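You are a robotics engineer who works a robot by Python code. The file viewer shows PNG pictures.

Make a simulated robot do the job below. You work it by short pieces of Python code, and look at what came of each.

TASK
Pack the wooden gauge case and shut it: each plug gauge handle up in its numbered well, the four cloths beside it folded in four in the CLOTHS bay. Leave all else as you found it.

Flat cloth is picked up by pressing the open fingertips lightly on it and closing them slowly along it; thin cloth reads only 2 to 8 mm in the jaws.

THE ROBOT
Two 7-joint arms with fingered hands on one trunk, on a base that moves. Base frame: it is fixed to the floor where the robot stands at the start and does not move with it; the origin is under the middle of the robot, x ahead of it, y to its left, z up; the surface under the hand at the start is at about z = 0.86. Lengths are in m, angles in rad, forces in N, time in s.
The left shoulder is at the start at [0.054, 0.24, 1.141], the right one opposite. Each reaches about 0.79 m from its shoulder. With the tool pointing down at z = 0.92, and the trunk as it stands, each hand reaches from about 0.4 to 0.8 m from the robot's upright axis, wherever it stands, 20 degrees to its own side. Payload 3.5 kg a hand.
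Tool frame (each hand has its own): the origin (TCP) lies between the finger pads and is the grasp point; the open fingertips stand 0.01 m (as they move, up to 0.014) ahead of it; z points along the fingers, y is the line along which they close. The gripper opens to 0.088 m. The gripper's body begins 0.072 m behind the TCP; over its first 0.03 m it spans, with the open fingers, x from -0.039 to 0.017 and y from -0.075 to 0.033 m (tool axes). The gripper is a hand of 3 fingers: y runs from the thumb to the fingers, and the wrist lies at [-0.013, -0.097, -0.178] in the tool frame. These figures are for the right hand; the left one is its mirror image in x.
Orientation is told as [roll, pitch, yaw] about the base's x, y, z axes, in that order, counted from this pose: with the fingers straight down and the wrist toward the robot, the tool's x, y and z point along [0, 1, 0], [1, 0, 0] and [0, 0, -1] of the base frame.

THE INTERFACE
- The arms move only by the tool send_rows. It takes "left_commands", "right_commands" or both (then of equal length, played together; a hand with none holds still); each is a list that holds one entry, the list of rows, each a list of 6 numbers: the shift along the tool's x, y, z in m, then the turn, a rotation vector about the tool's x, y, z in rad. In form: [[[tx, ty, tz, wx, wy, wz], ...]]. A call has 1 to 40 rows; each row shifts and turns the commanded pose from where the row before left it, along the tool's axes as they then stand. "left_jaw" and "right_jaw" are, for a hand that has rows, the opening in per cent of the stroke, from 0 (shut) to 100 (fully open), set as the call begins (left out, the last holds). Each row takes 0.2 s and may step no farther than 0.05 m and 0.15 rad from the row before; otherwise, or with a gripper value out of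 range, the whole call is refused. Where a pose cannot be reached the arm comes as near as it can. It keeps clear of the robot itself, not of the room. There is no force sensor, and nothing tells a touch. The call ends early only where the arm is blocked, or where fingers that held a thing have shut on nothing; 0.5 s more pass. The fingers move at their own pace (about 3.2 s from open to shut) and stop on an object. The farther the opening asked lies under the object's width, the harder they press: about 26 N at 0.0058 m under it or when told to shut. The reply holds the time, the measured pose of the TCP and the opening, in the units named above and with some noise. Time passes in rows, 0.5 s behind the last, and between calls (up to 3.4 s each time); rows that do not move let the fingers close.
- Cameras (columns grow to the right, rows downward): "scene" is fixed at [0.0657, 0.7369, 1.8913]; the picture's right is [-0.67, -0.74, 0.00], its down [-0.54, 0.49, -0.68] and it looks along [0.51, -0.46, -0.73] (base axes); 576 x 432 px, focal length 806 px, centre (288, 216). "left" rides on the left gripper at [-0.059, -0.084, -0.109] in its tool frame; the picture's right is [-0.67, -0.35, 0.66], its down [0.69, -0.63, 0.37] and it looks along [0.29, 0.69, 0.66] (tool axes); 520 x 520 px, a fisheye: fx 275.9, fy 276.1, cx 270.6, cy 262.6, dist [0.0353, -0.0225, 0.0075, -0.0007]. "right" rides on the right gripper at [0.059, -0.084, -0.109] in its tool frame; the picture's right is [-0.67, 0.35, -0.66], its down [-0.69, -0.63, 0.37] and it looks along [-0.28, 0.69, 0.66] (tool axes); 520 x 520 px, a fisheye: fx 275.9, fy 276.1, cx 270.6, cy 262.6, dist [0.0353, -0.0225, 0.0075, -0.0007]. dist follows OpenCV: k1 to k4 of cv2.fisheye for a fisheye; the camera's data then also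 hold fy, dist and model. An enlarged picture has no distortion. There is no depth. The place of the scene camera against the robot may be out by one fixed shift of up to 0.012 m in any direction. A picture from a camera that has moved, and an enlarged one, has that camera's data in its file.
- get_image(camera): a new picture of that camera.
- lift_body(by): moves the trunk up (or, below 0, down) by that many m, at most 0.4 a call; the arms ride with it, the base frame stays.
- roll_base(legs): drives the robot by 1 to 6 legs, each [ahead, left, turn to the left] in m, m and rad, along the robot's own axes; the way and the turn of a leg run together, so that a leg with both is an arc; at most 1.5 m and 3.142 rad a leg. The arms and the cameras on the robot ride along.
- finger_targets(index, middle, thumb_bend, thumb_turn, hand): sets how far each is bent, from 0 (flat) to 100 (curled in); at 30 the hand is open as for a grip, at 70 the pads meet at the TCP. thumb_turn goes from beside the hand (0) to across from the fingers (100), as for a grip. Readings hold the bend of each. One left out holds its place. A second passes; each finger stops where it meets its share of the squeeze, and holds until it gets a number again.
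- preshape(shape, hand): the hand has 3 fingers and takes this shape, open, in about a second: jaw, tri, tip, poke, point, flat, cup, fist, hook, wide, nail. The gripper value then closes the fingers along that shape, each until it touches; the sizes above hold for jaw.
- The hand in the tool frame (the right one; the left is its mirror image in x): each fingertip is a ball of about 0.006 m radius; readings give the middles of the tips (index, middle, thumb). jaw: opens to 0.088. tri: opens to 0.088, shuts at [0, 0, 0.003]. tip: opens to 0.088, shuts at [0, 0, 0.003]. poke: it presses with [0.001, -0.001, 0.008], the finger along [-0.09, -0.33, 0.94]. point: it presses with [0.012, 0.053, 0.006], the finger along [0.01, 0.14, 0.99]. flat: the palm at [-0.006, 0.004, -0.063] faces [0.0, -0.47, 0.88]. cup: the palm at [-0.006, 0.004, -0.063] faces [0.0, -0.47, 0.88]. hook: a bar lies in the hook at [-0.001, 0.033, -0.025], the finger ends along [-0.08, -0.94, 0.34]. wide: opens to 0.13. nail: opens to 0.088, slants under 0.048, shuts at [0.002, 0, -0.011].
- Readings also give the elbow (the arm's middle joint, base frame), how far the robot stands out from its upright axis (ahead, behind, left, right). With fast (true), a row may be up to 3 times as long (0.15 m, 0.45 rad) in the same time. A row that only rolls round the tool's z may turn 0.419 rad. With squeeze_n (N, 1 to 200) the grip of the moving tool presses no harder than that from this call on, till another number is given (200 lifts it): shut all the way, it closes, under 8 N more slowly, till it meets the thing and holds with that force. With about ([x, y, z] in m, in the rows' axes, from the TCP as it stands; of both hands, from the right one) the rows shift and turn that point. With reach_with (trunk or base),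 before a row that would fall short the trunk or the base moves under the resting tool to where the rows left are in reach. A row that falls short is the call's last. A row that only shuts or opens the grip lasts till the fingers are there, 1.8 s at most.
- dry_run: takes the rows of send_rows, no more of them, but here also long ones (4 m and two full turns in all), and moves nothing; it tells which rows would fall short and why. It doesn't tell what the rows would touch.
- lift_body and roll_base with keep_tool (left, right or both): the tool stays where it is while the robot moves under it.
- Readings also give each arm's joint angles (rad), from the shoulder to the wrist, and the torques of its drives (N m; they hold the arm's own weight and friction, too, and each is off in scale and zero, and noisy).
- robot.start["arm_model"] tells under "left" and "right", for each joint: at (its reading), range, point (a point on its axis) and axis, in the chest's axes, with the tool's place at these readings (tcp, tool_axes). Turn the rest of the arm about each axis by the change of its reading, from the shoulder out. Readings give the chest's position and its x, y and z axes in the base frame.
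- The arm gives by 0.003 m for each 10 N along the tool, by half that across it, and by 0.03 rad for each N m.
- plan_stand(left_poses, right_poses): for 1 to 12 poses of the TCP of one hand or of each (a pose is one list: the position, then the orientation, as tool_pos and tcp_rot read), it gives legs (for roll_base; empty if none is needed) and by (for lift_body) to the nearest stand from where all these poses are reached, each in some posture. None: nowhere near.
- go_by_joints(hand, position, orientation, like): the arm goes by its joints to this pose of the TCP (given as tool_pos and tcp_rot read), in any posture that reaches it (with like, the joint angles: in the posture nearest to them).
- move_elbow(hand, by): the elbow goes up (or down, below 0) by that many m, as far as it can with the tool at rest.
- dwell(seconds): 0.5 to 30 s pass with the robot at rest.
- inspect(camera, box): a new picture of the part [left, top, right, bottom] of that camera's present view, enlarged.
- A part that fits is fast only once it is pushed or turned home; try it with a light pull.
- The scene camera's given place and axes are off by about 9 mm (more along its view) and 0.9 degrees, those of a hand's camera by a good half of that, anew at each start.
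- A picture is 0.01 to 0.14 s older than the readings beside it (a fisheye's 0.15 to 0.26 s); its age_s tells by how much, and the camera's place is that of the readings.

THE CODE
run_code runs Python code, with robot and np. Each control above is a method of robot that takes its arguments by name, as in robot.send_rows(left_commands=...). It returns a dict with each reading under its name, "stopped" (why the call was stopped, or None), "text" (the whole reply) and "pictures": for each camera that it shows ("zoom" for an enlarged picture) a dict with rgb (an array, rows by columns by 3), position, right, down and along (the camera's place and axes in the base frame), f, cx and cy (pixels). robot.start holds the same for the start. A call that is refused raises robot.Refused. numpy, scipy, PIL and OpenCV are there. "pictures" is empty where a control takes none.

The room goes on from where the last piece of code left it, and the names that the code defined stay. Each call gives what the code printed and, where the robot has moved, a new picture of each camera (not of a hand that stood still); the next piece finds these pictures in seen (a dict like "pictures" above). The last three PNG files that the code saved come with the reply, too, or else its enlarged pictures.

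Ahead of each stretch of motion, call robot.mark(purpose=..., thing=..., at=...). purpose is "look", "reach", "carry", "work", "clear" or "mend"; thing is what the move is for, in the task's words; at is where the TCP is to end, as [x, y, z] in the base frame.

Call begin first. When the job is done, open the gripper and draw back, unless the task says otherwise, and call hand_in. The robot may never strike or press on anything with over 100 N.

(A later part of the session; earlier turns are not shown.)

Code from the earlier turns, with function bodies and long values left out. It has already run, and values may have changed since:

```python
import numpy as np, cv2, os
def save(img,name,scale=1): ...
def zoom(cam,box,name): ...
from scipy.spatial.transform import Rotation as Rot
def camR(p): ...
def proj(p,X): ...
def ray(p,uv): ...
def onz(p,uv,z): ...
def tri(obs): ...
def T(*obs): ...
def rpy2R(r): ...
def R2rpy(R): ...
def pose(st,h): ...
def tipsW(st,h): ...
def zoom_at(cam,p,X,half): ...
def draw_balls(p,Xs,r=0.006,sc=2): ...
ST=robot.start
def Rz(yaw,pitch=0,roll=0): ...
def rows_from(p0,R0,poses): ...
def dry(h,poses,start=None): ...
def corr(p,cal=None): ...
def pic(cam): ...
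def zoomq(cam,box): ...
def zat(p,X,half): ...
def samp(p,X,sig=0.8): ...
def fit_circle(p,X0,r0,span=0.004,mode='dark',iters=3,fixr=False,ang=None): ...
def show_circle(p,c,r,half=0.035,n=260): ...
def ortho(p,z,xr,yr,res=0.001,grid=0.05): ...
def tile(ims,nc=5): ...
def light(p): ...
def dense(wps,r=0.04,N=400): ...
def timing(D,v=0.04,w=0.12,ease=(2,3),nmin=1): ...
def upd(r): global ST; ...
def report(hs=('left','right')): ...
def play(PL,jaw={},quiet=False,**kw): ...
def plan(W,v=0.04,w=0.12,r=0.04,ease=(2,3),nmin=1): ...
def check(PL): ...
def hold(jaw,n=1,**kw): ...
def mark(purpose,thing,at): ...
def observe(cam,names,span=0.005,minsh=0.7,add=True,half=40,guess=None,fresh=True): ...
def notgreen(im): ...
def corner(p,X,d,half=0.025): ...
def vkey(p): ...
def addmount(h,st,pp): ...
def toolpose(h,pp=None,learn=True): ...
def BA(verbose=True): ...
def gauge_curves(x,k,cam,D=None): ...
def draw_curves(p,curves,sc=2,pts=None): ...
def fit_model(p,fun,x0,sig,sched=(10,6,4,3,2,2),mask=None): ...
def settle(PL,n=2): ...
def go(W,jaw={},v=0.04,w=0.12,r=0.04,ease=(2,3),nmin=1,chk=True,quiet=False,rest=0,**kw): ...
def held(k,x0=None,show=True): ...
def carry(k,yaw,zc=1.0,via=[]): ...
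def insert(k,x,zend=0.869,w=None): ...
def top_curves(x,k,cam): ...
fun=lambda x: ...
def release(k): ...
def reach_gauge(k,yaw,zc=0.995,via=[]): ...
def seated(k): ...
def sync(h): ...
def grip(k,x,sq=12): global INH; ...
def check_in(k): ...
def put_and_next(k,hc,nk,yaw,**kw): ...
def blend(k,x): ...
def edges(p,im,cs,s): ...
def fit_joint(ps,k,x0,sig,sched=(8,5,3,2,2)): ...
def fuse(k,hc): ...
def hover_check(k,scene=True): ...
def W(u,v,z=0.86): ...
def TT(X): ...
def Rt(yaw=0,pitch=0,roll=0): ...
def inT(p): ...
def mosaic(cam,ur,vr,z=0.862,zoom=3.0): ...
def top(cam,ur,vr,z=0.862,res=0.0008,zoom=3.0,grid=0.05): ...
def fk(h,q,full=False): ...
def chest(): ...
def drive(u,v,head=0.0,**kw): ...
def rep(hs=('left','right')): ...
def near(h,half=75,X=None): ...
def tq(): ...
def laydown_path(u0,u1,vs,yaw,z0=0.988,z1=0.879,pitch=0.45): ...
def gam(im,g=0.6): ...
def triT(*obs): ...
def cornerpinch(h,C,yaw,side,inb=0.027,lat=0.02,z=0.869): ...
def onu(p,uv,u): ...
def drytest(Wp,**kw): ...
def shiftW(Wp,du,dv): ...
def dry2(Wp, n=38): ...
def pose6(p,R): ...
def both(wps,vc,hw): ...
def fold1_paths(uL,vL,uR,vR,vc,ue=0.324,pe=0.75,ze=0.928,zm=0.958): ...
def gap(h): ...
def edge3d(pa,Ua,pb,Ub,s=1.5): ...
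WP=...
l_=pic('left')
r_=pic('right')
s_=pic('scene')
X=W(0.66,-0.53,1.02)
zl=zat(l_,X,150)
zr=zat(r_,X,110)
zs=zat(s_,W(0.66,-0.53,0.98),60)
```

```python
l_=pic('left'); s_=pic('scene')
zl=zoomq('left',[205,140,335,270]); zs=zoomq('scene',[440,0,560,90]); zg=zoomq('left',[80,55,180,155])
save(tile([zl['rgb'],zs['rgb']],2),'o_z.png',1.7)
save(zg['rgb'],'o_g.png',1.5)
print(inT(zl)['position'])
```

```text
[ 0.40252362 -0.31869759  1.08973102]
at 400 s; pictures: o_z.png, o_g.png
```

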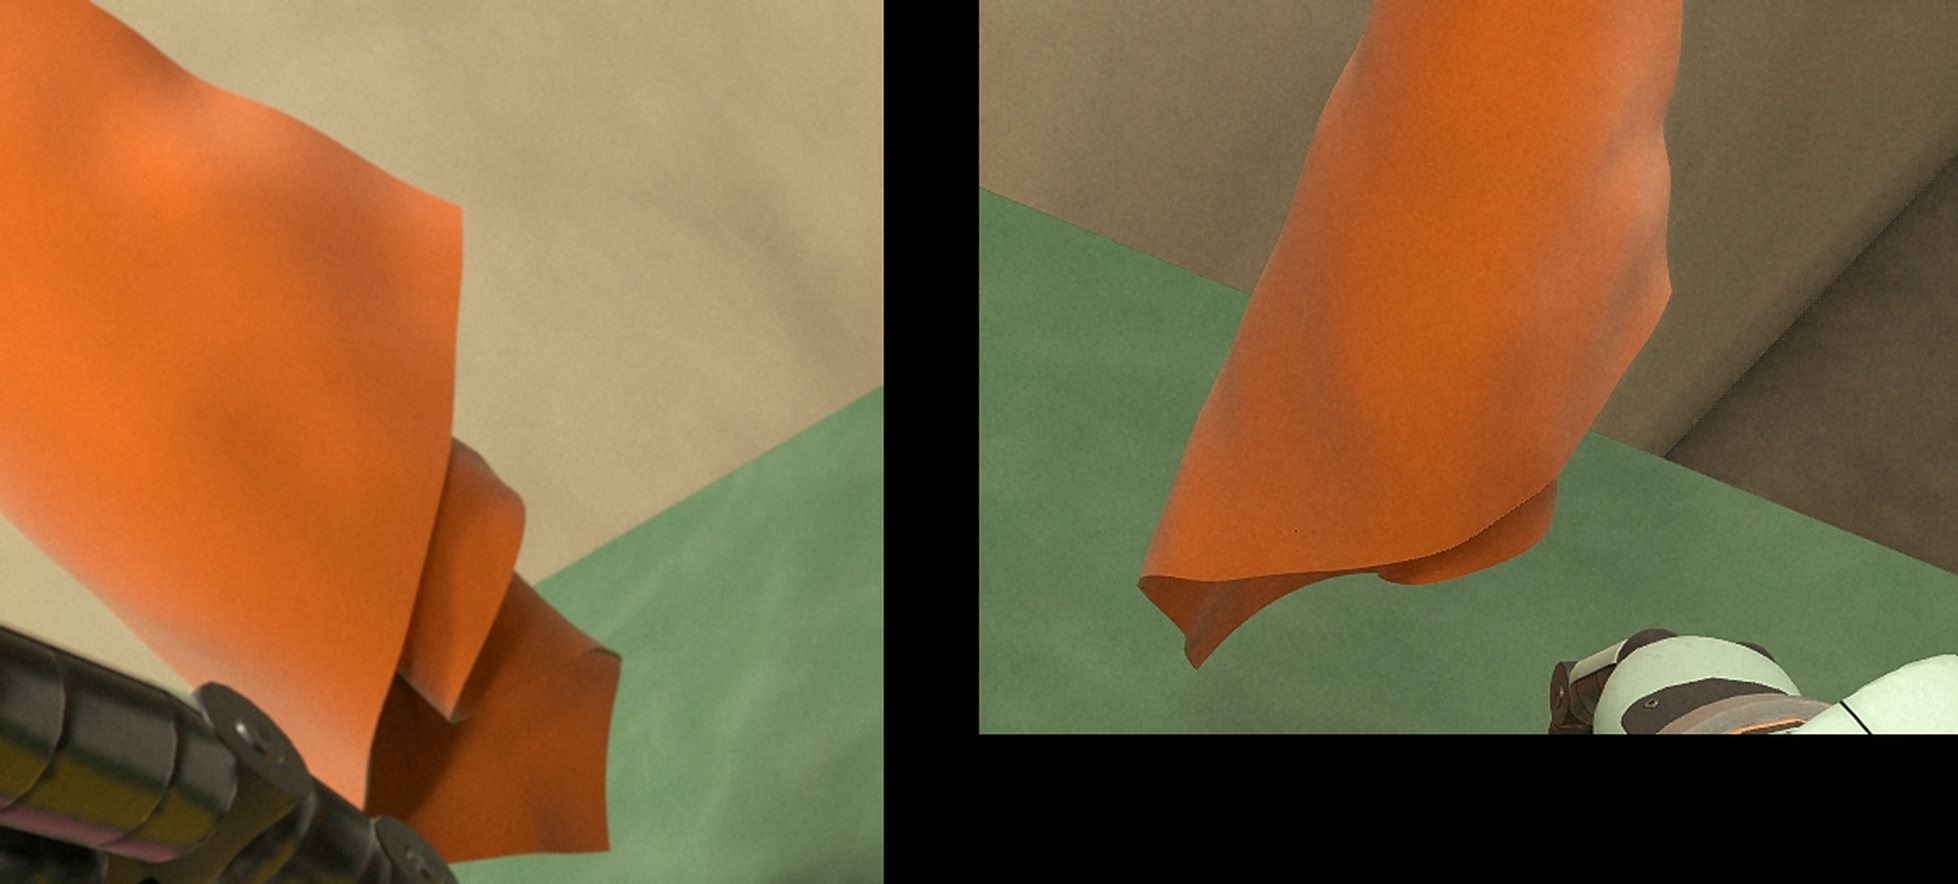

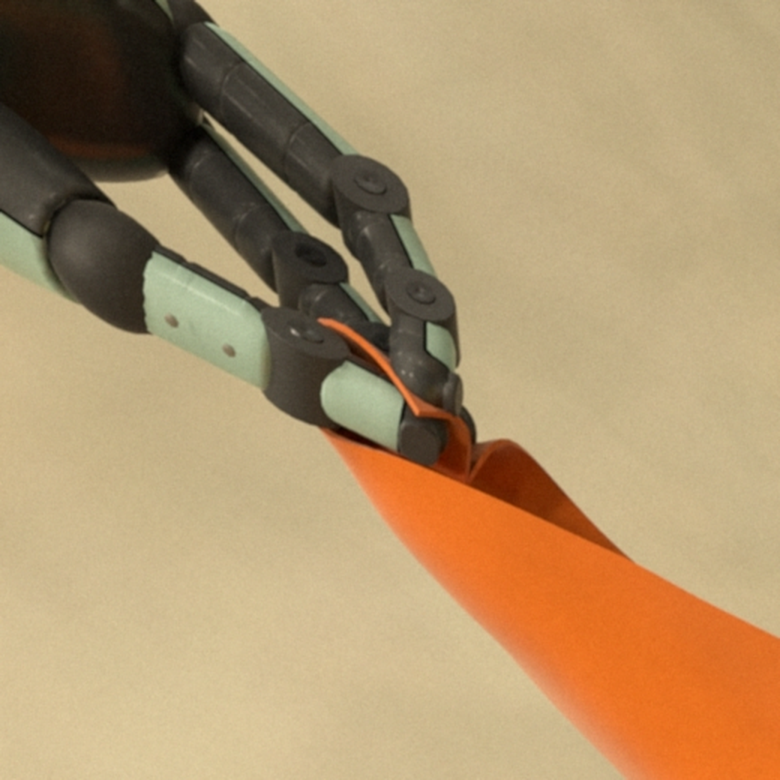

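```python
print('A',triT((zl,(461,207),1.7),(zs,(692,292),1.7)))
print('C',triT((zl,(609,850),1.7),(zs,(1197-979,668),1.7)))
print('E',triT((zl,(452,722),1.7),(zs,(1379-979,577),1.7)))
print('edge AC')
edge3d(zs,[(660,350),(620,412),(580,478),(530,517),(480,548),(400,568)],zl,[(461,207),(460,300),(452,435),(432,550),(400,665),(375,745),(365,805)],s=1.7)
print('edge AB')
edge3d(zl,[(400,182),(340,150),(280,113),(220,90),(170,60),(100,5)],zs,[(692,292),(687,245),(692,180),(684,130),(692,90),(702,50),(704,0)],s=1.7)
print('inner bottom edge')
edge3d(zs,[(420,583),(470,580),(520,567),(560,545)],zl,[(452,722),(480,650),(515,565),(525,510),(490,465)],s=1.7)
```

```text
A (array([ 0.609, -0.565,  1.03 ]), array([0.4, 0.4]))
C (array([ 0.691, -0.534,  0.904]), array([0.5, 0.5]))
E (array([ 0.635, -0.494,  0.98 ]), array([0.4, 0.4]))
edge AC
(660, 350) [ 0.607 -0.549  1.025] 0.0
(620, 412) [ 0.607 -0.53   1.018] 0.1
(580, 478) [ 0.605 -0.509  1.013] 0.0
(530, 517) [ 0.61  -0.497  1.007] 0.0
(480, 548) [ 0.615 -0.485  1.003] 0.2
(400, 568) [ 0.63  -0.479  0.994] 0.0
edge AB
(400, 182) [ 0.609 -0.558  1.042] 0.0
(340, 150) [ 0.61  -0.556  1.053] 0.0
(280, 113) [ 0.611 -0.553  1.065] 0.0
(220, 90) [ 0.612 -0.549  1.075] 0.0
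(170, 60) [ 0.615 -0.549  1.083] 0.0
(100, 5) [ 0.614 -0.547  1.097] 0.0
inner bottom edge
(420, 583) [ 0.63  -0.492  0.983] 0.0
(470, 580) [ 0.618 -0.492  0.988] 0.0
(520, 567) [ 0.61  -0.498  0.993] 0.1
(560, 545) [ 0.605 -0.507  0.996] 0.0
at 400 s; pictures: none, as the robot has not moved
```

```python
def RW(yaw,pw=0,roll=0,pitch=0):
    # tool yaw/roll/pitch, then a tilt pw about the table's v axis (+: fingers point back to the robot)
    ax=W(0,1,0)-W(0,0,0); return Rot.from_rotvec(ax*pw).as_matrix()@Rt(yaw,pitch,roll)
seqR=[(W(0.587,-0.47,1.187),Rt(-2.35)),(W(0.587,-0.47,1.187),Rt(-2.35)),(W(0.60,-0.48,1.175),Rt(-1.9)),(W(0.58,-0.49,1.15),Rt(-1.1)),(W(0.52,-0.47,1.125),Rt(-0.3)),
      (W(0.40,-0.465,1.11),RW(-0.2,0.5)),(W(0.325,-0.465,1.05),RW(-0.2,0.75)),(W(0.45,-0.465,0.98),RW(-0.3,0.6)),(W(0.645,-0.465,0.88),RW(-0.4,0.4))]
seqL=[(W(0.525,-0.50,1.03),Rt(-0.8,0,0.8)),(W(0.56,-0.465,1.013),Rt(-0.8,0,0.8)),(W(0.50,-0.44,1.03),Rt(-1.0,0,0.7)),(W(0.48,-0.34,1.075),Rt(-1.5,0,0.4)),(W(0.52,-0.255,1.125),Rt(-2.1)),
      (W(0.40,-0.245,1.11),RW(-2.1,0.15)),(W(0.325,-0.245,1.05),RW(-2.1,0.25)),(W(0.45,-0.245,0.98),RW(-2.1,0.2)),(W(0.645,-0.245,0.88),RW(-2.1,0.1))]
dry2({'left':seqL,'right':seqR},n=36)
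dry2({'left':seqL},n=36); dry2({'right':seqR},n=36)
rep()
```

```text
per 4 | left hand would fall short: row 22, 23, 24, 25 (row 22: joint 5 at its end (1 is at the shoulder); short by 0.031 m and 0.052 rad; another posture of the arm reaches the last pose; with reach_with the robot looks for a place from which the rows are in reach)
right hand would fall short: row 4, 5 (row 4: joint 3, 6 at its end (1 is at the shoulder); short by 0.005 m and 0.052 rad; another posture of the arm reaches the last pose; with reach_with the robot looks for a place from which the rows are
per 4 | left hand would fall short: row 22, 23, 24, 25 (row 22: joint 5 at its end (1 is at the shoulder); short by 0.03 m and 0.052 rad; another posture of the arm reaches the last pose; with reach_with the robot looks for a place from which the rows are in reach)
per 4 | right hand would fall short: row 4, 5 (row 4: joint 3, 6 at its end (1 is at the shoulder); short by 0.005 m and 0.052 rad; another posture of the arm reaches the last pose; with reach_with the robot looks for a place from which the rows are in reach)
left T [ 0.5195 -0.3696  1.0097] cmd [ 0.52 -0.37  1.01] rpy [-0.002 -0.347 -0.899] open 0.0389 elbowT [ 0.38 -0.03  0.96] q [0.885, 0.492, -0.541, 2.269, 1.23, -1.684, 0.925]
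right T [ 0.6293 -0.5294  1.2164] cmd [ 0.63  -0.53   1.215] rpy [-0.002 -0.003 -1.496] open 0.0 elbowT [ 0.37 -0.6   1.39] q [2.543, 0.651, -2.189, 1.162, -1.962, 2.344, -1.923]
at 400 s; pictures: scene
```

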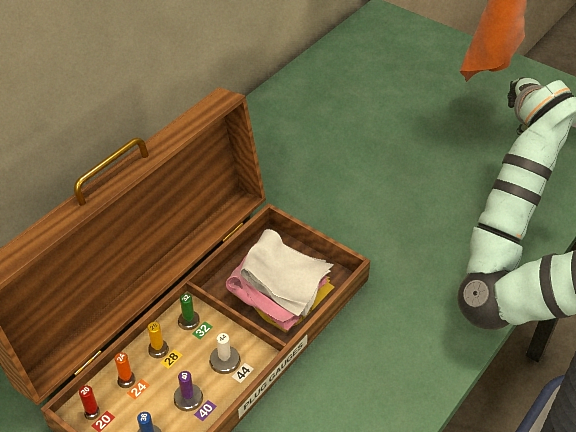

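```python
seqR[0]=seqR[1]=(W(0.59,-0.475,1.187),Rt(-2.15))
print('R'); dry2({'right':seqR},n=36)
for yl,t1,t2 in [(-2.1,0.4,0.6),(-1.8,0.15,0.3),(-1.8,0.4,0.6),(-1.6,0.4,0.6),(-2.1,0.0,0.0)]:
    seqL=[(W(0.535,-0.515,1.03),Rt(-0.62,0,0.8)),(W(0.563,-0.476,1.013),Rt(-0.62,0,0.8)),(W(0.50,-0.44,1.03),Rt(-0.95,0,0.7)),(W(0.48,-0.34,1.075),Rt(-1.4,0,0.4)),(W(0.52,-0.255,1.12),RW(yl,0.1)),
      (W(0.40,-0.245,1.10),RW(yl,t1)),(W(0.325,-0.245,1.05),RW(yl,t2)),(W(0.45,-0.245,0.98),RW(yl,t1)),(W(0.645,-0.245,0.88),RW(yl-0.2,0.15))]
    print(yl,t1,t2); dry2({'left':seqL},n=36)
```

```text
R
per 4 | every row is in reach
-2.1 0.4 0.6
per 4 | left hand would fall short: row 20, 21, 22, 23, 24, 25, 26, 27, 28, 29, 30, 31, 36 (row 20: joint 5 at its end (1 is at the shoulder); short by 0.005 m and 0.052 rad; the last pose is in reach with the trunk moved by -0.1 m; with reach_with the robot looks for a place from which the rows are in reach)
-1.8 0.15 0.3
per 4 | every row is in reach
-1.8 0.4 0.6
per 4 | every row is in reach
-1.6 0.4 0.6
per 4 | every row is in reach
-2.1 0.0 0.0
per 4 | left hand would fall short: row 20, 21 (row 20: joint 5 at its end (1 is at the shoulder); short by 0.005 m and 0.052 rad; the last pose is in reach with the trunk moved by -0.1 m; with reach_with the robot looks for a place from which the rows are in reach)
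at 400 s; pictures: scene
```

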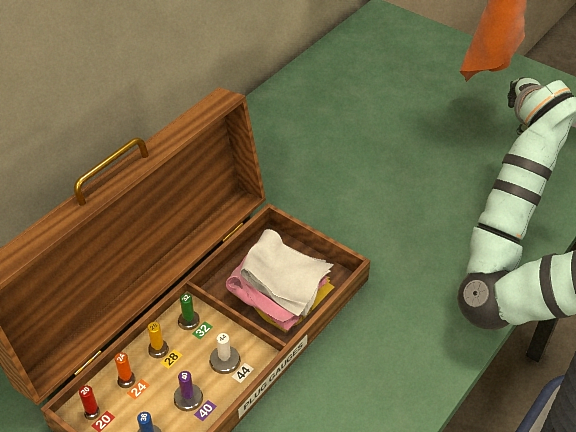

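```python
WP={'right':[(W(0.59,-0.475,1.187),Rt(-2.15))],'left':[(W(0.478,-0.47,1.025),Rt(-0.72,-0.1,0.55),0.04),(W(0.525,-0.532,1.025),Rt(-0.62,0,0.8))]}
mark('reach','orange cloth',W(0.562,-0.476,1.013))
go(WP,jaw={'left':42},v=0.025,w=0.10,ease=(3,4),rest=4)
rep()
l_=pic('left'); r_=pic('right'); s_=pic('scene')
X=W(0.555,-0.49,1.01)
zl=zat(l_,X,110); zr=zat(r_,X,70); zs=zat(s_,X,45)
save(tile([zl['rgb'],zr['rgb'],zs['rgb']],3),'o_hang.png',1.1)
```

```text
DRY: left hand would fall short: row 14 (row 14: the arm would meet the robot's body; short by 0.004 m and 0.017 rad; the last pose is in reach with the trunk moved by 0.05 m; with reach_with the robot looks for a place from which the rows are in reach)
left fingertips at the last pose, as now bent (base frame): [[0.631, -0.446, 1.019], [0.634, -0.436, 1.029], [0.584, -0.42, 1.023]]
right fingertips at the last pose, as now bent (base frame): [[0.665, -0.368, 1.185], [0.655, -0.358, 1.186], [0.665, -0.36, 1.186]]
Traceback (most recent call last):
  File "code142", line 3, in <module>
    go(WP,jaw={'left':42},v=0.025,w=0.10,ease=(3,4),rest=4)
    ~~^^^^^^^^^^^^^^^^^^^^^^^^^^^^^^^^^^^^^^^^^^^^^^^^^^^^^
  File "code21", line 6, in go
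    if chk and not check(PL): raise RuntimeError('not in reach')
                              ^^^^^^^^^^^^^^^^^^^^^^^^^^^^^^^^^^
RuntimeError: not in reach
at 400 s; pictures: scene
```

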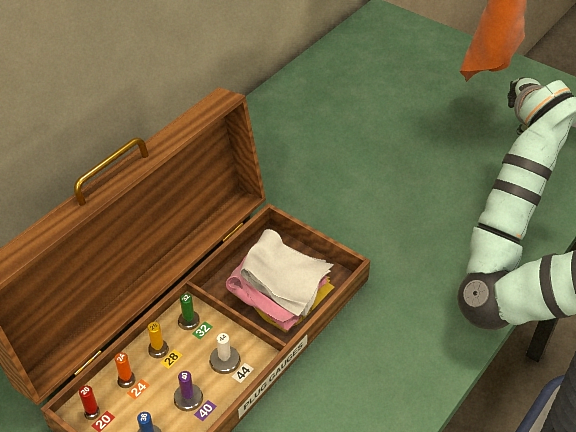

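```python
WP={'right':[(W(0.602,-0.465,1.187),Rt(-2.15))],'left':[(W(0.493,-0.455,1.025),Rt(-0.72,-0.1,0.5),0.04),(W(0.541,-0.517,1.025),Rt(-0.62,0,0.76))]}
mark('reach','orange cloth',W(0.574,-0.466,1.013))
go(WP,jaw={'left':42},v=0.025,w=0.10,ease=(3,4),rest=4)
rep()
l_=pic('left'); r_=pic('right'); s_=pic('scene')
X=W(0.567,-0.48,1.01)
zl=zat(l_,X,110); zr=zat(r_,X,70); zs=zat(s_,X,45)
save(tile([zl['rgb'],zr['rgb'],zs['rgb']],3),'o_hang.png',1.1)
```

```text
right pos [ 0.6724 -0.3546  1.1873] rpy [-0.003  0.004 -1.979] err mm [-0.5  0.1  0.3] rot err [ 0.005  0.001 -0.002] open 0.0 elbow [0.465, -0.434, 1.359]
left pos [ 0.6219 -0.4167  1.0249] rpy [ 0.756  0.    -0.452] err mm [ 0.1 -0.3 -0.1] rot err [-0.004  0.002 -0.005] open 0.037 elbow [0.47, -0.189, 1.171]
t 404.1 stopped None
left T [ 0.5411 -0.5173  1.0249] cmd [ 0.541 -0.517  1.025] rpy [ 0.756  0.    -0.625] open 0.037 elbowT [ 0.43 -0.27  1.17] q [1.857, -0.026, -1.272, 1.41, 1.545, -2.33, 1.655]
right T [ 0.6015 -0.4648  1.1873] cmd [ 0.602 -0.465  1.187] rpy [-0.003  0.004 -2.152] open 0.0 elbowT [ 0.38 -0.51  1.36] q [2.51, 0.319, -2.499, 0.838, -1.81, 2.864, -1.871]
at 404 s; pictures: scene, right, left, o_hang.png
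```

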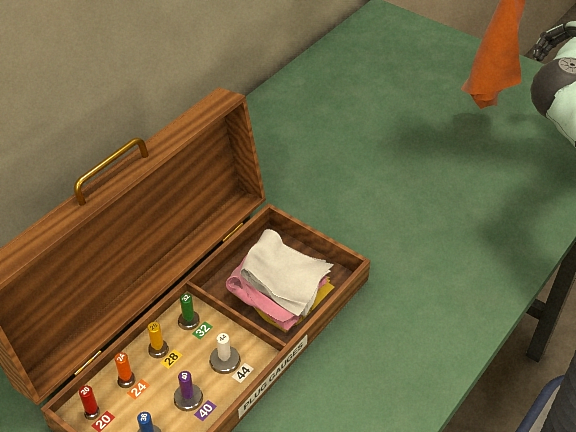

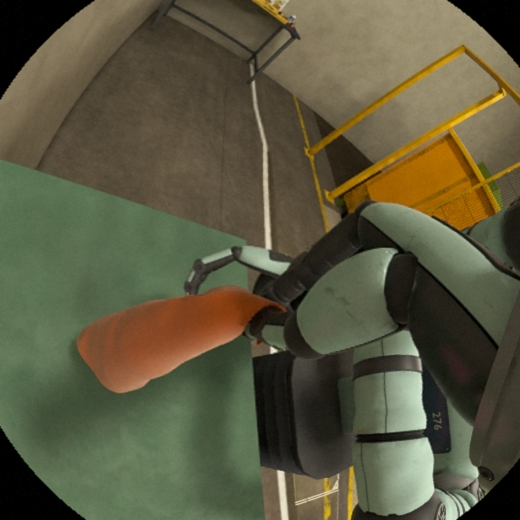

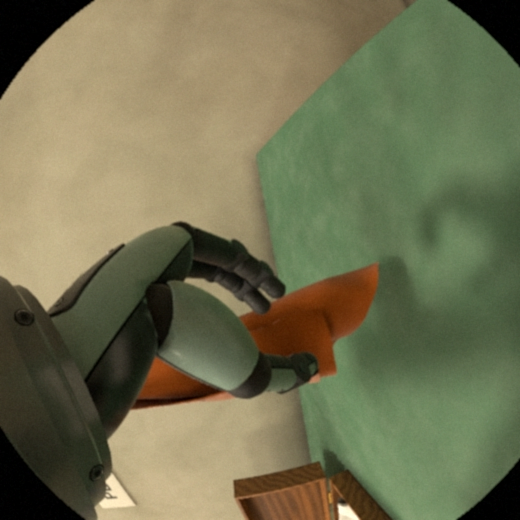

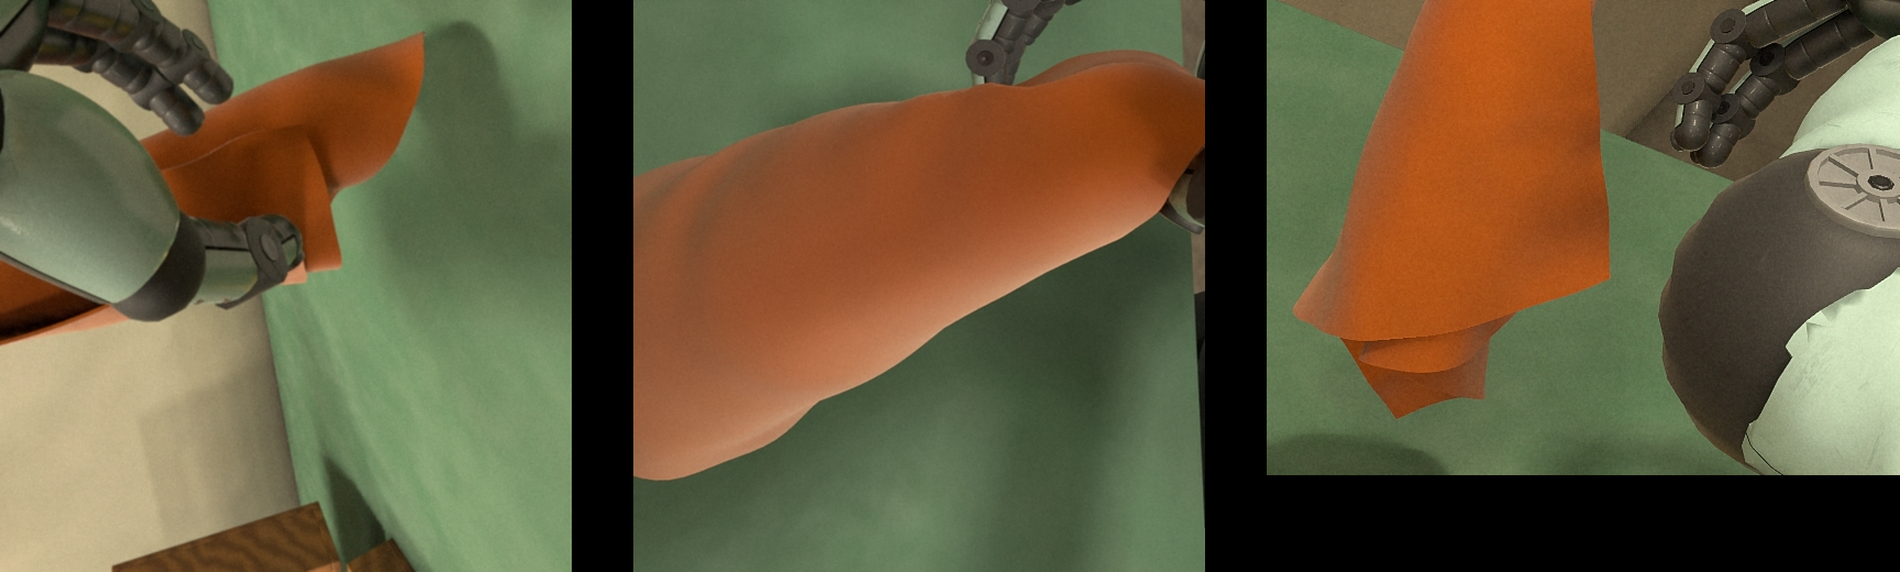

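```python
qs=inT(zs); ql=inT(zl)
for z in (0.995,1.001,1.007): print(z,onz(qs,np.array([344,277])/1.1,z).round(4))
# rigid prediction
p0=np.array([0.6293,-0.5294,1.2164]); p1=np.array([0.6015,-0.4648,1.1873]); Rr=Rot.from_euler('z',-2.152+1.496).as_matrix()
pts={'A':[0.609,-0.565,1.03],'ac1':[0.607,-0.549,1.025],'ac2':[0.607,-0.53,1.018],'ac3':[0.605,-0.509,1.013],'ab1':[0.609,-0.558,1.042],'ab2':[0.611,-0.553,1.065],'ab3':[0.614,-0.547,1.097],'C':[0.691,-0.534,0.904],'E':[0.635,-0.494,0.98]}
ims=[zl['rgb'].copy(),zs['rgb'].copy()]
for k,v in pts.items():
    X=p1+Rr@(np.array(v)-p0); print(k,X.round(4))
    for im,q in zip(ims,(ql,qs)):
        u=proj(q,X); cv2.circle(im,(int(u[0]),int(u[1])),3,(0,255,255),1)
save(tile(ims,2),'o_z.png',1.7)
```

```text
0.995 [ 0.565  -0.4787  0.995 ]
1.001 [ 0.5624 -0.4706  1.001 ]
1.007 [ 0.5599 -0.4626  1.007 ]
A [ 0.5637 -0.4806  1.0009]
ac1 [ 0.5719 -0.4667  0.9959]
ac2 [ 0.5835 -0.4517  0.9889]
ac3 [ 0.5947 -0.4338  0.9839]
ab1 [ 0.568  -0.4751  1.0129]
ab2 [ 0.5726 -0.4723  1.0359]
ab3 [ 0.5786 -0.4694  1.0679]
C [ 0.6476 -0.5061  0.8749]
E [ 0.6276 -0.4402  0.9509]
at 404 s; pictures: o_z.png
```

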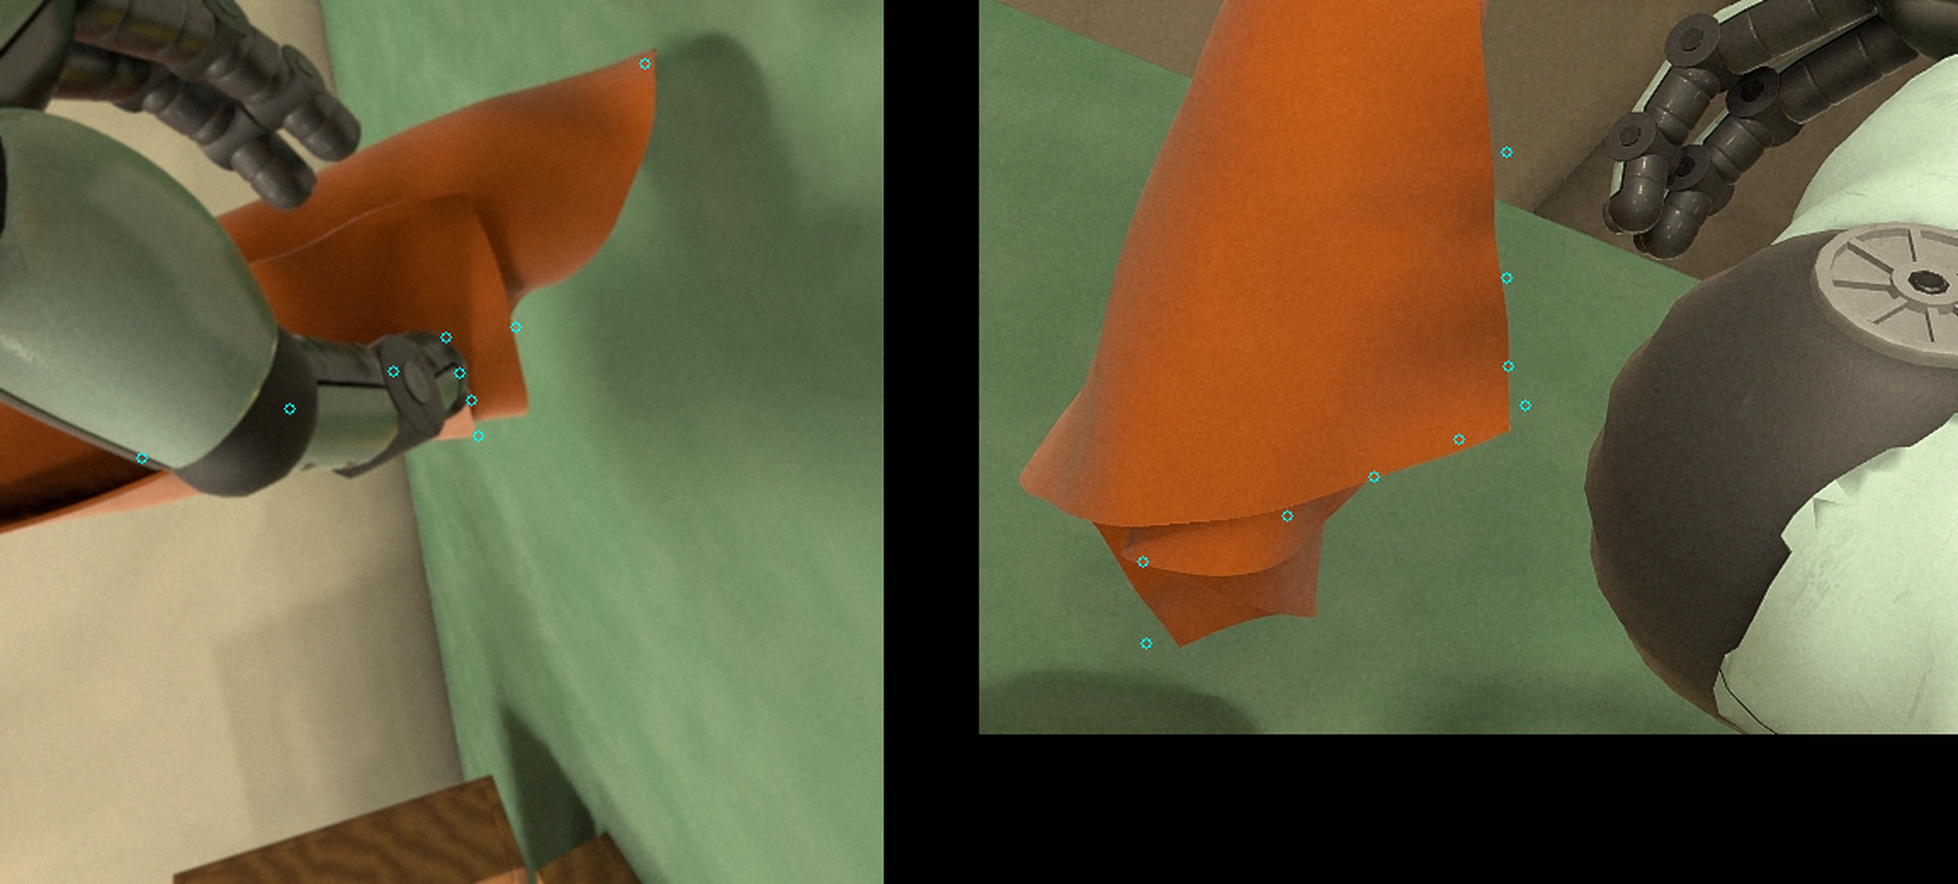

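```python
go({'left':[(W(0.553,-0.487,1.014),Rt(-0.62,0,0.76),0.01),(W(0.5705,-0.461,1.010),Rt(-0.62,0,0.76))]},jaw={'left':37},v=0.014,ease=(2,3),rest=2)
l_=pic('left'); r_=pic('right'); s_=pic('scene')
X=W(0.57,-0.465,1.01)
zl=zat(l_,X,80); zs=zat(s_,X,36)
save(tile([zl['rgb'],zs['rgb']],2),'o_z.png',1.6)
```

```text
left pos [ 0.6403 -0.3558  1.0099] rpy [ 0.756  0.    -0.452] err mm [-0.9  0.4 -0.1] rot err [-0.004  0.002 -0.005] open 0.0326 elbow [0.484, -0.128, 1.161]
t 406.2 stopped None
at 406 s; pictures: scene, left, o_z.png
```

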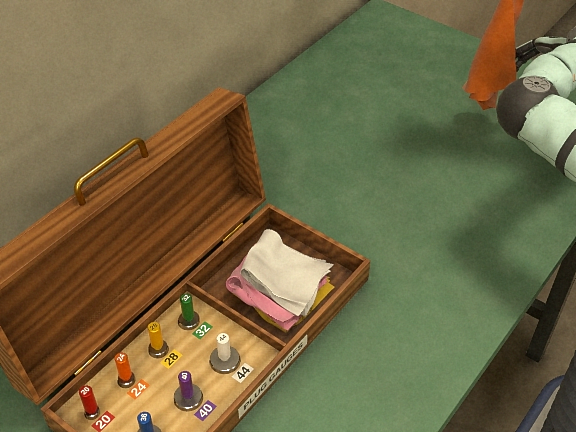

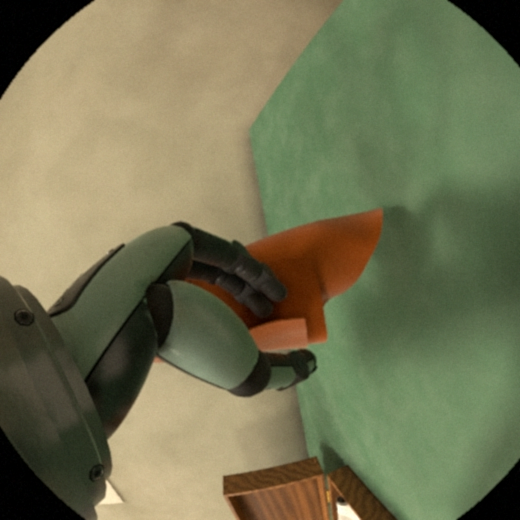

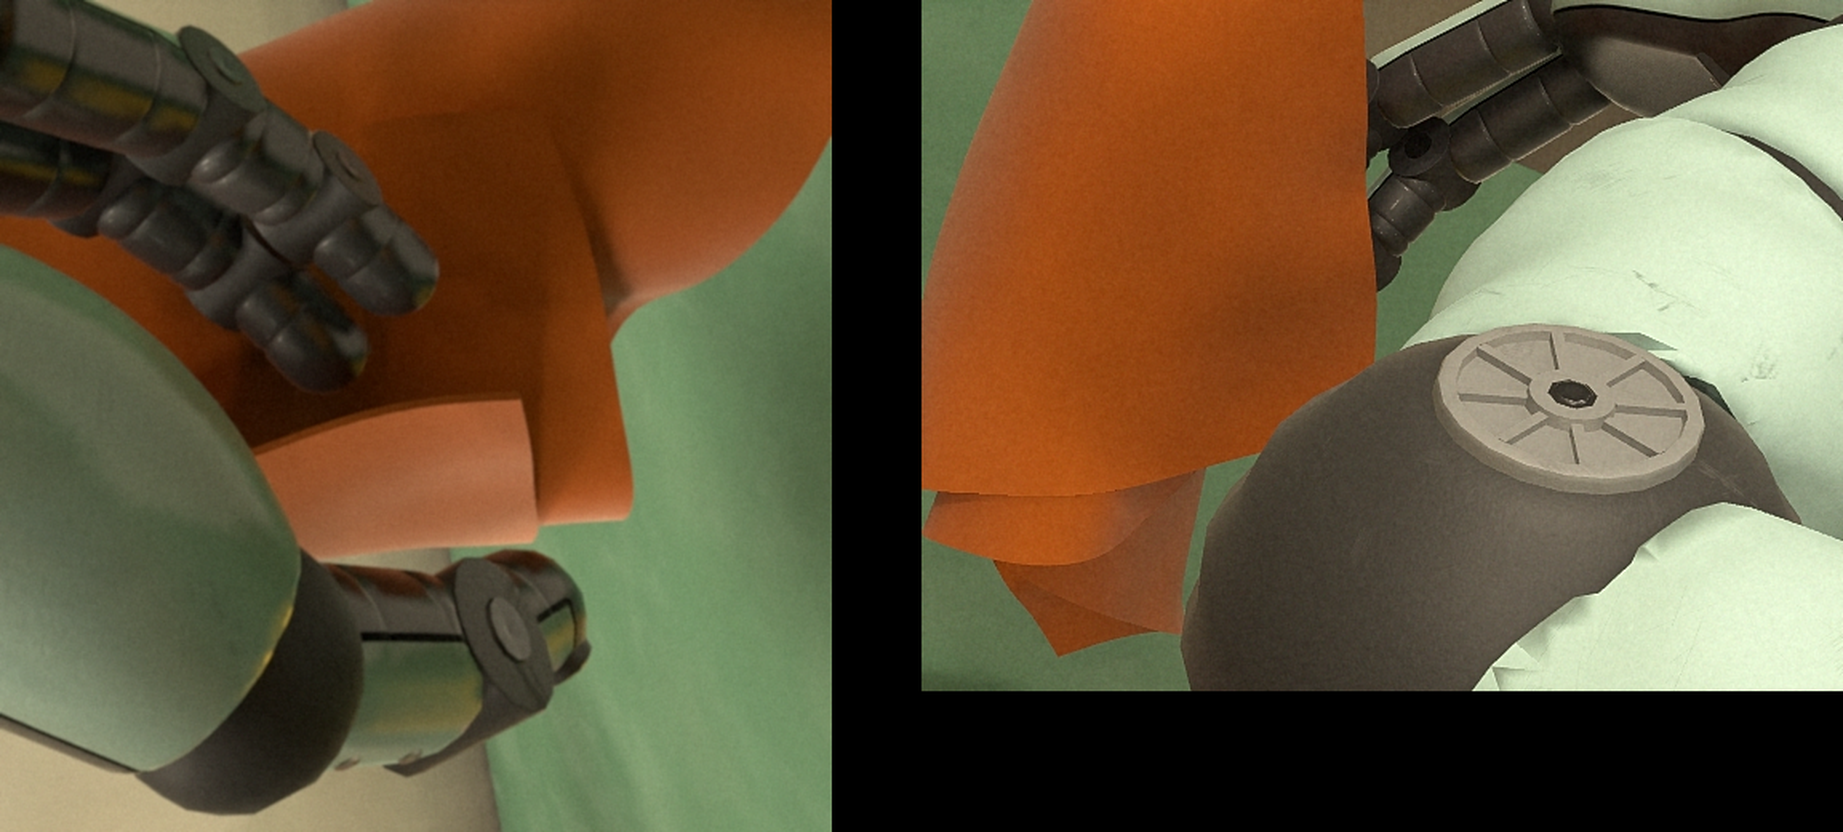

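```python
print('A',triT((zl,(522,400),1.6),(zs,(455,368),1.6)))
edge3d(zl,[(450,400),(380,410),(300,435)],zs,[(455,368),(456,330),(452,260),(447,190),(444,100),(442,0)],s=1.6)
p,R=toolpose('left'); print(TT(p).round(4))
for f in ST['left_fingertips']: print(TT(p+R@np.array([f[0],0,f[2]])).round(4), (proj(inT(zl),TT(p+R@np.array([f[0],0,f[2]])))*1.6).round())
```

```text
A (array([ 0.568, -0.463,  1.002]), array([4.6, 4.6]))
(450, 400) [ 0.569 -0.463  1.007] 1.5
(380, 410) [ 0.571 -0.463  1.014] 0.0
(300, 435) [ 0.573 -0.462  1.023] 0.0
[ 0.5701 -0.4601  1.0101]
[ 0.5689 -0.4616  1.0043] [463. 401.]
[ 0.5753 -0.4528  1.0146] [376. 481.]
[ 0.571  -0.4588  1.0089] [425. 430.]
at 406 s; pictures: none, as the robot has not moved
```

```python
go({'left':[(W(0.5686,-0.4498,1.013),Rt(-0.62,0,0.76))]},jaw={'left':25},v=0.008,ease=(1,2),rest=3)
l_=pic('left'); s_=pic('scene')
zl=zat(l_,X,80); zs=zat(s_,X,36)
im=zl['rgb'].copy(); p,R=toolpose('left')
for f in ST['left_fingertips']:
    u=proj(inT(zl),TT(p+R@np.array([f[0],0,f[2]]))); cv2.circle(im,(int(u[0]),int(u[1])),3,(0,255,255),1)
save(tile([im,zs['rgb']],2),'o_z.png',1.6)
```

```text
left pos [ 0.637  -0.3451  1.0131] rpy [ 0.756  0.    -0.452] err mm [-0.4  0.4  0.1] rot err [-0.004  0.002 -0.005] open 0.0214 elbow [0.485, -0.118, 1.164]
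t 407.8 stopped None
at 408 s; pictures: scene, left, o_z.png
```

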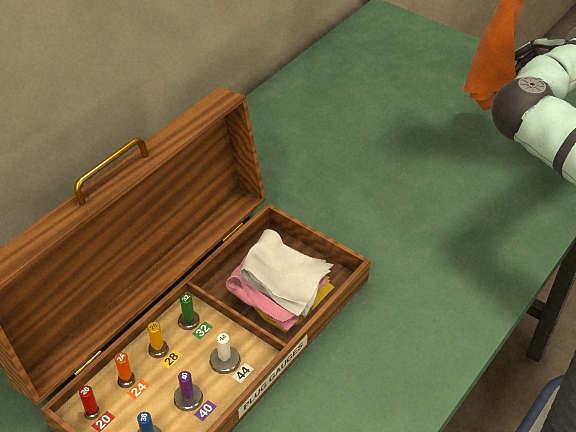

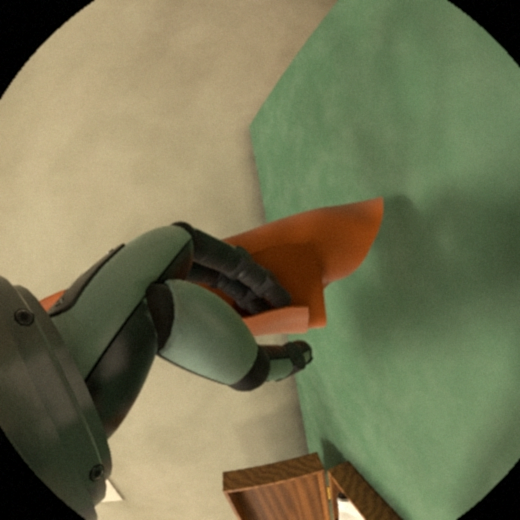

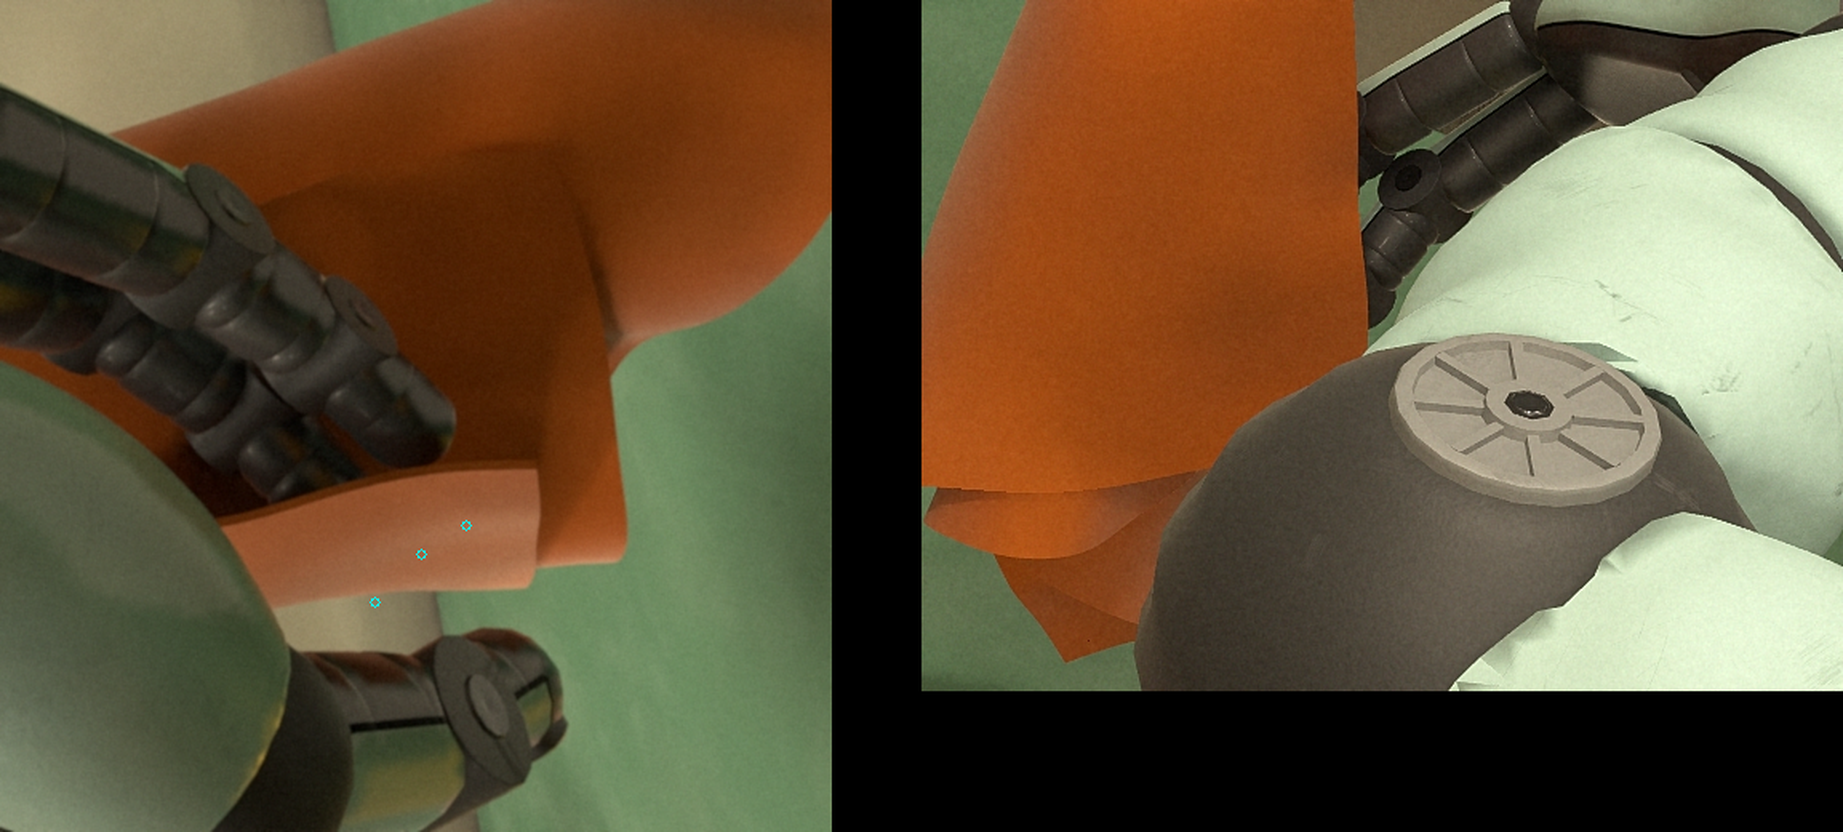

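```python
edge3d(zl,[(537,463),(460,464),(380,473),(300,499),(230,520)],zs,[(446,400),(446,352),(446,310),(439,230),(436,150),(434,50),(432,0)],s=1.6)
p,R=toolpose('left'); print(TT(p).round(4))
for f in ST['left_fingertips']: print(TT(p+R@np.array(f)).round(4), (proj(inT(zl),TT(p+R@np.array(f)))*1.6).round(),(proj(inT(zs),TT(p+R@np.array(f)))*1.6+[921,0]).round())
```

```text
(537, 463) [ 0.567 -0.457  1.001] 6.3
(460, 464) [ 0.568 -0.457  1.006] 0.0
(380, 473) [ 0.57  -0.458  1.015] 0.1
(300, 499) [ 0.572 -0.457  1.024] 0.1
(230, 520) [ 0.574 -0.456  1.032] 0.0
[ 0.5685 -0.449   1.0132]
[ 0.5809 -0.4592  1.0067] [411. 423.] [1311.  356.]
[ 0.5868 -0.4517  1.0171] [328. 493.] [1276.  319.]
[ 0.5551 -0.4371  1.0118] [491. 690.] [1389.  444.]
at 408 s; pictures: none, as the robot has not moved
```

```python
c=np.array([0.5686,-0.4498])-0.004*np.array([0.814,-0.581])+0.011*np.array([0.581,0.814])
go({'left':[(W(c[0],c[1],1.0135),Rt(-0.62,0,0.76))]},jaw={'left':16},v=0.008,ease=(1,2),rest=3)
l_=pic('left'); s_=pic('scene')
zl=zat(l_,X,80); zs=zat(s_,X,36)
im=zl['rgb'].copy(); p,R=toolpose('left')
for f in ST['left_fingertips']:
    u=proj(inT(zl),TT(p+R@np.array([f[0],0,f[2]]))); cv2.circle(im,(int(u[0]),int(u[1])),3,(0,255,255),1)
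save(tile([im,zs['rgb']],2),'o_z.png',1.6)
```

```text
left pos [ 0.6384 -0.3334  1.0132] rpy [ 0.756  0.    -0.452] err mm [-0.2  0.4 -0.3] rot err [-0.004  0.002 -0.005] open 0.0156 elbow [0.486, -0.106, 1.164]
t 409.8 stopped None
at 410 s; pictures: scene, left, o_z.png
```

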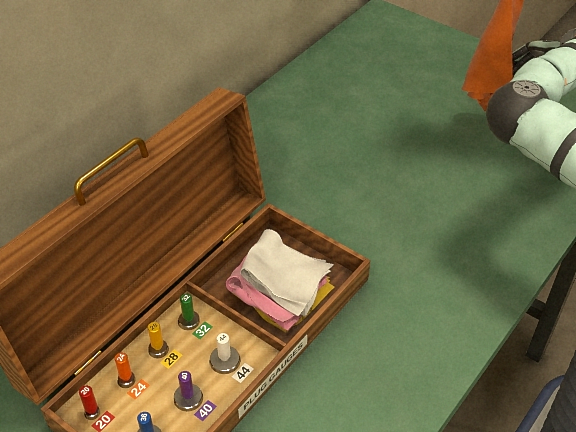

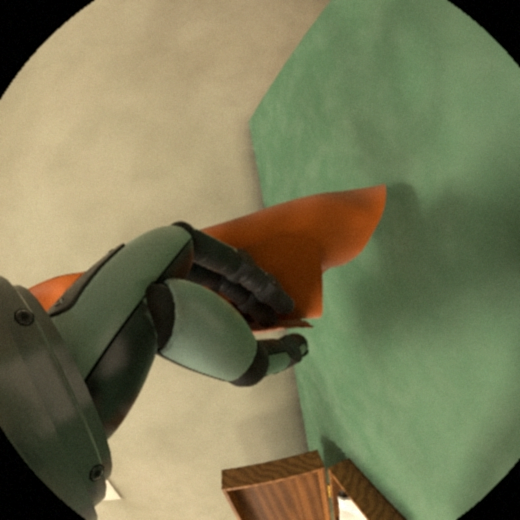

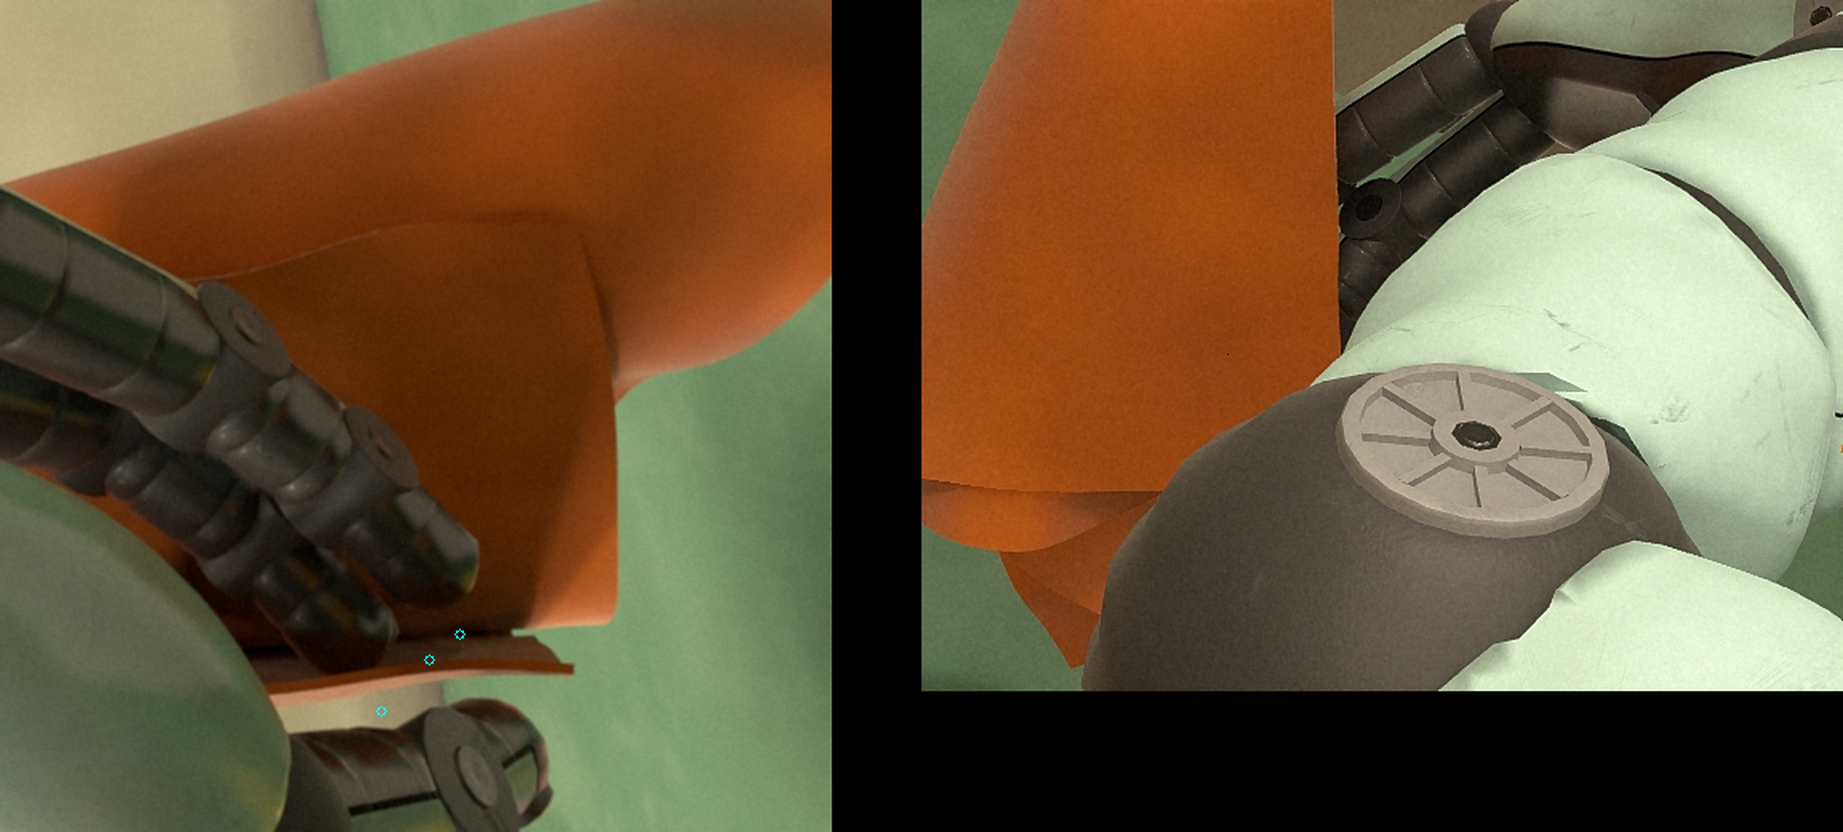

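```python
edge3d(zl,[(480,668),(400,672),(300,688)],zs,[(421,420),(419,352),(418,300),(416,200),(414,100),(412,0)],s=1.6)
p,R=toolpose('left'); print(TT(p).round(4))
```

```text
(480, 668) [ 0.565 -0.438  1.01 ] 2.7
(400, 672) [ 0.567 -0.439  1.017] 0.0
(300, 688) [ 0.57  -0.439  1.027] 0.1
[ 0.572  -0.4377  1.0134]
at 410 s; pictures: none, as the robot has not moved
```

```python
go({'left':[(W(0.5735,-0.4335,1.0125),Rt(-0.9,0,0.76))]},v=0.008,w=0.11,ease=(1,1))
hold({'left':0},5,squeeze_n=10)
print(gap('left'),ST['left_fingertips'])
l_=pic('left'); s_=pic('scene')
zl=zat(l_,toolpose('left')[0],55); zs=zat(s_,X,36)
save(tile([gam(zl['rgb'],0.7),zs['rgb']],2),'o_z.png',1.6)
```

```text
left pos [ 0.6389 -0.3279  1.0128] rpy [ 0.763  0.    -0.726] err mm [-0.5  0.7  0.3] rot err [ 0.002 -0.002  0.001] open 0.0156 elbow [0.484, -0.062, 1.148]
t 411.3 stopped None
left pos [ 0.6389 -0.3279  1.0128] rpy [ 0.763  0.    -0.726] err mm [-0.5  0.7  0.3] rot err [ 0.002 -0.002  0.001] open 0.0 elbow [0.484, -0.062, 1.148]
t 413.7 stopped None
0.006 [[-0.0072, -0.0024, 0.0022], [0.0077, 0.0009, 0.0052], [0.0023, -0.0068, 0.0033]]
at 414 s; pictures: scene, left, o_z.png
```

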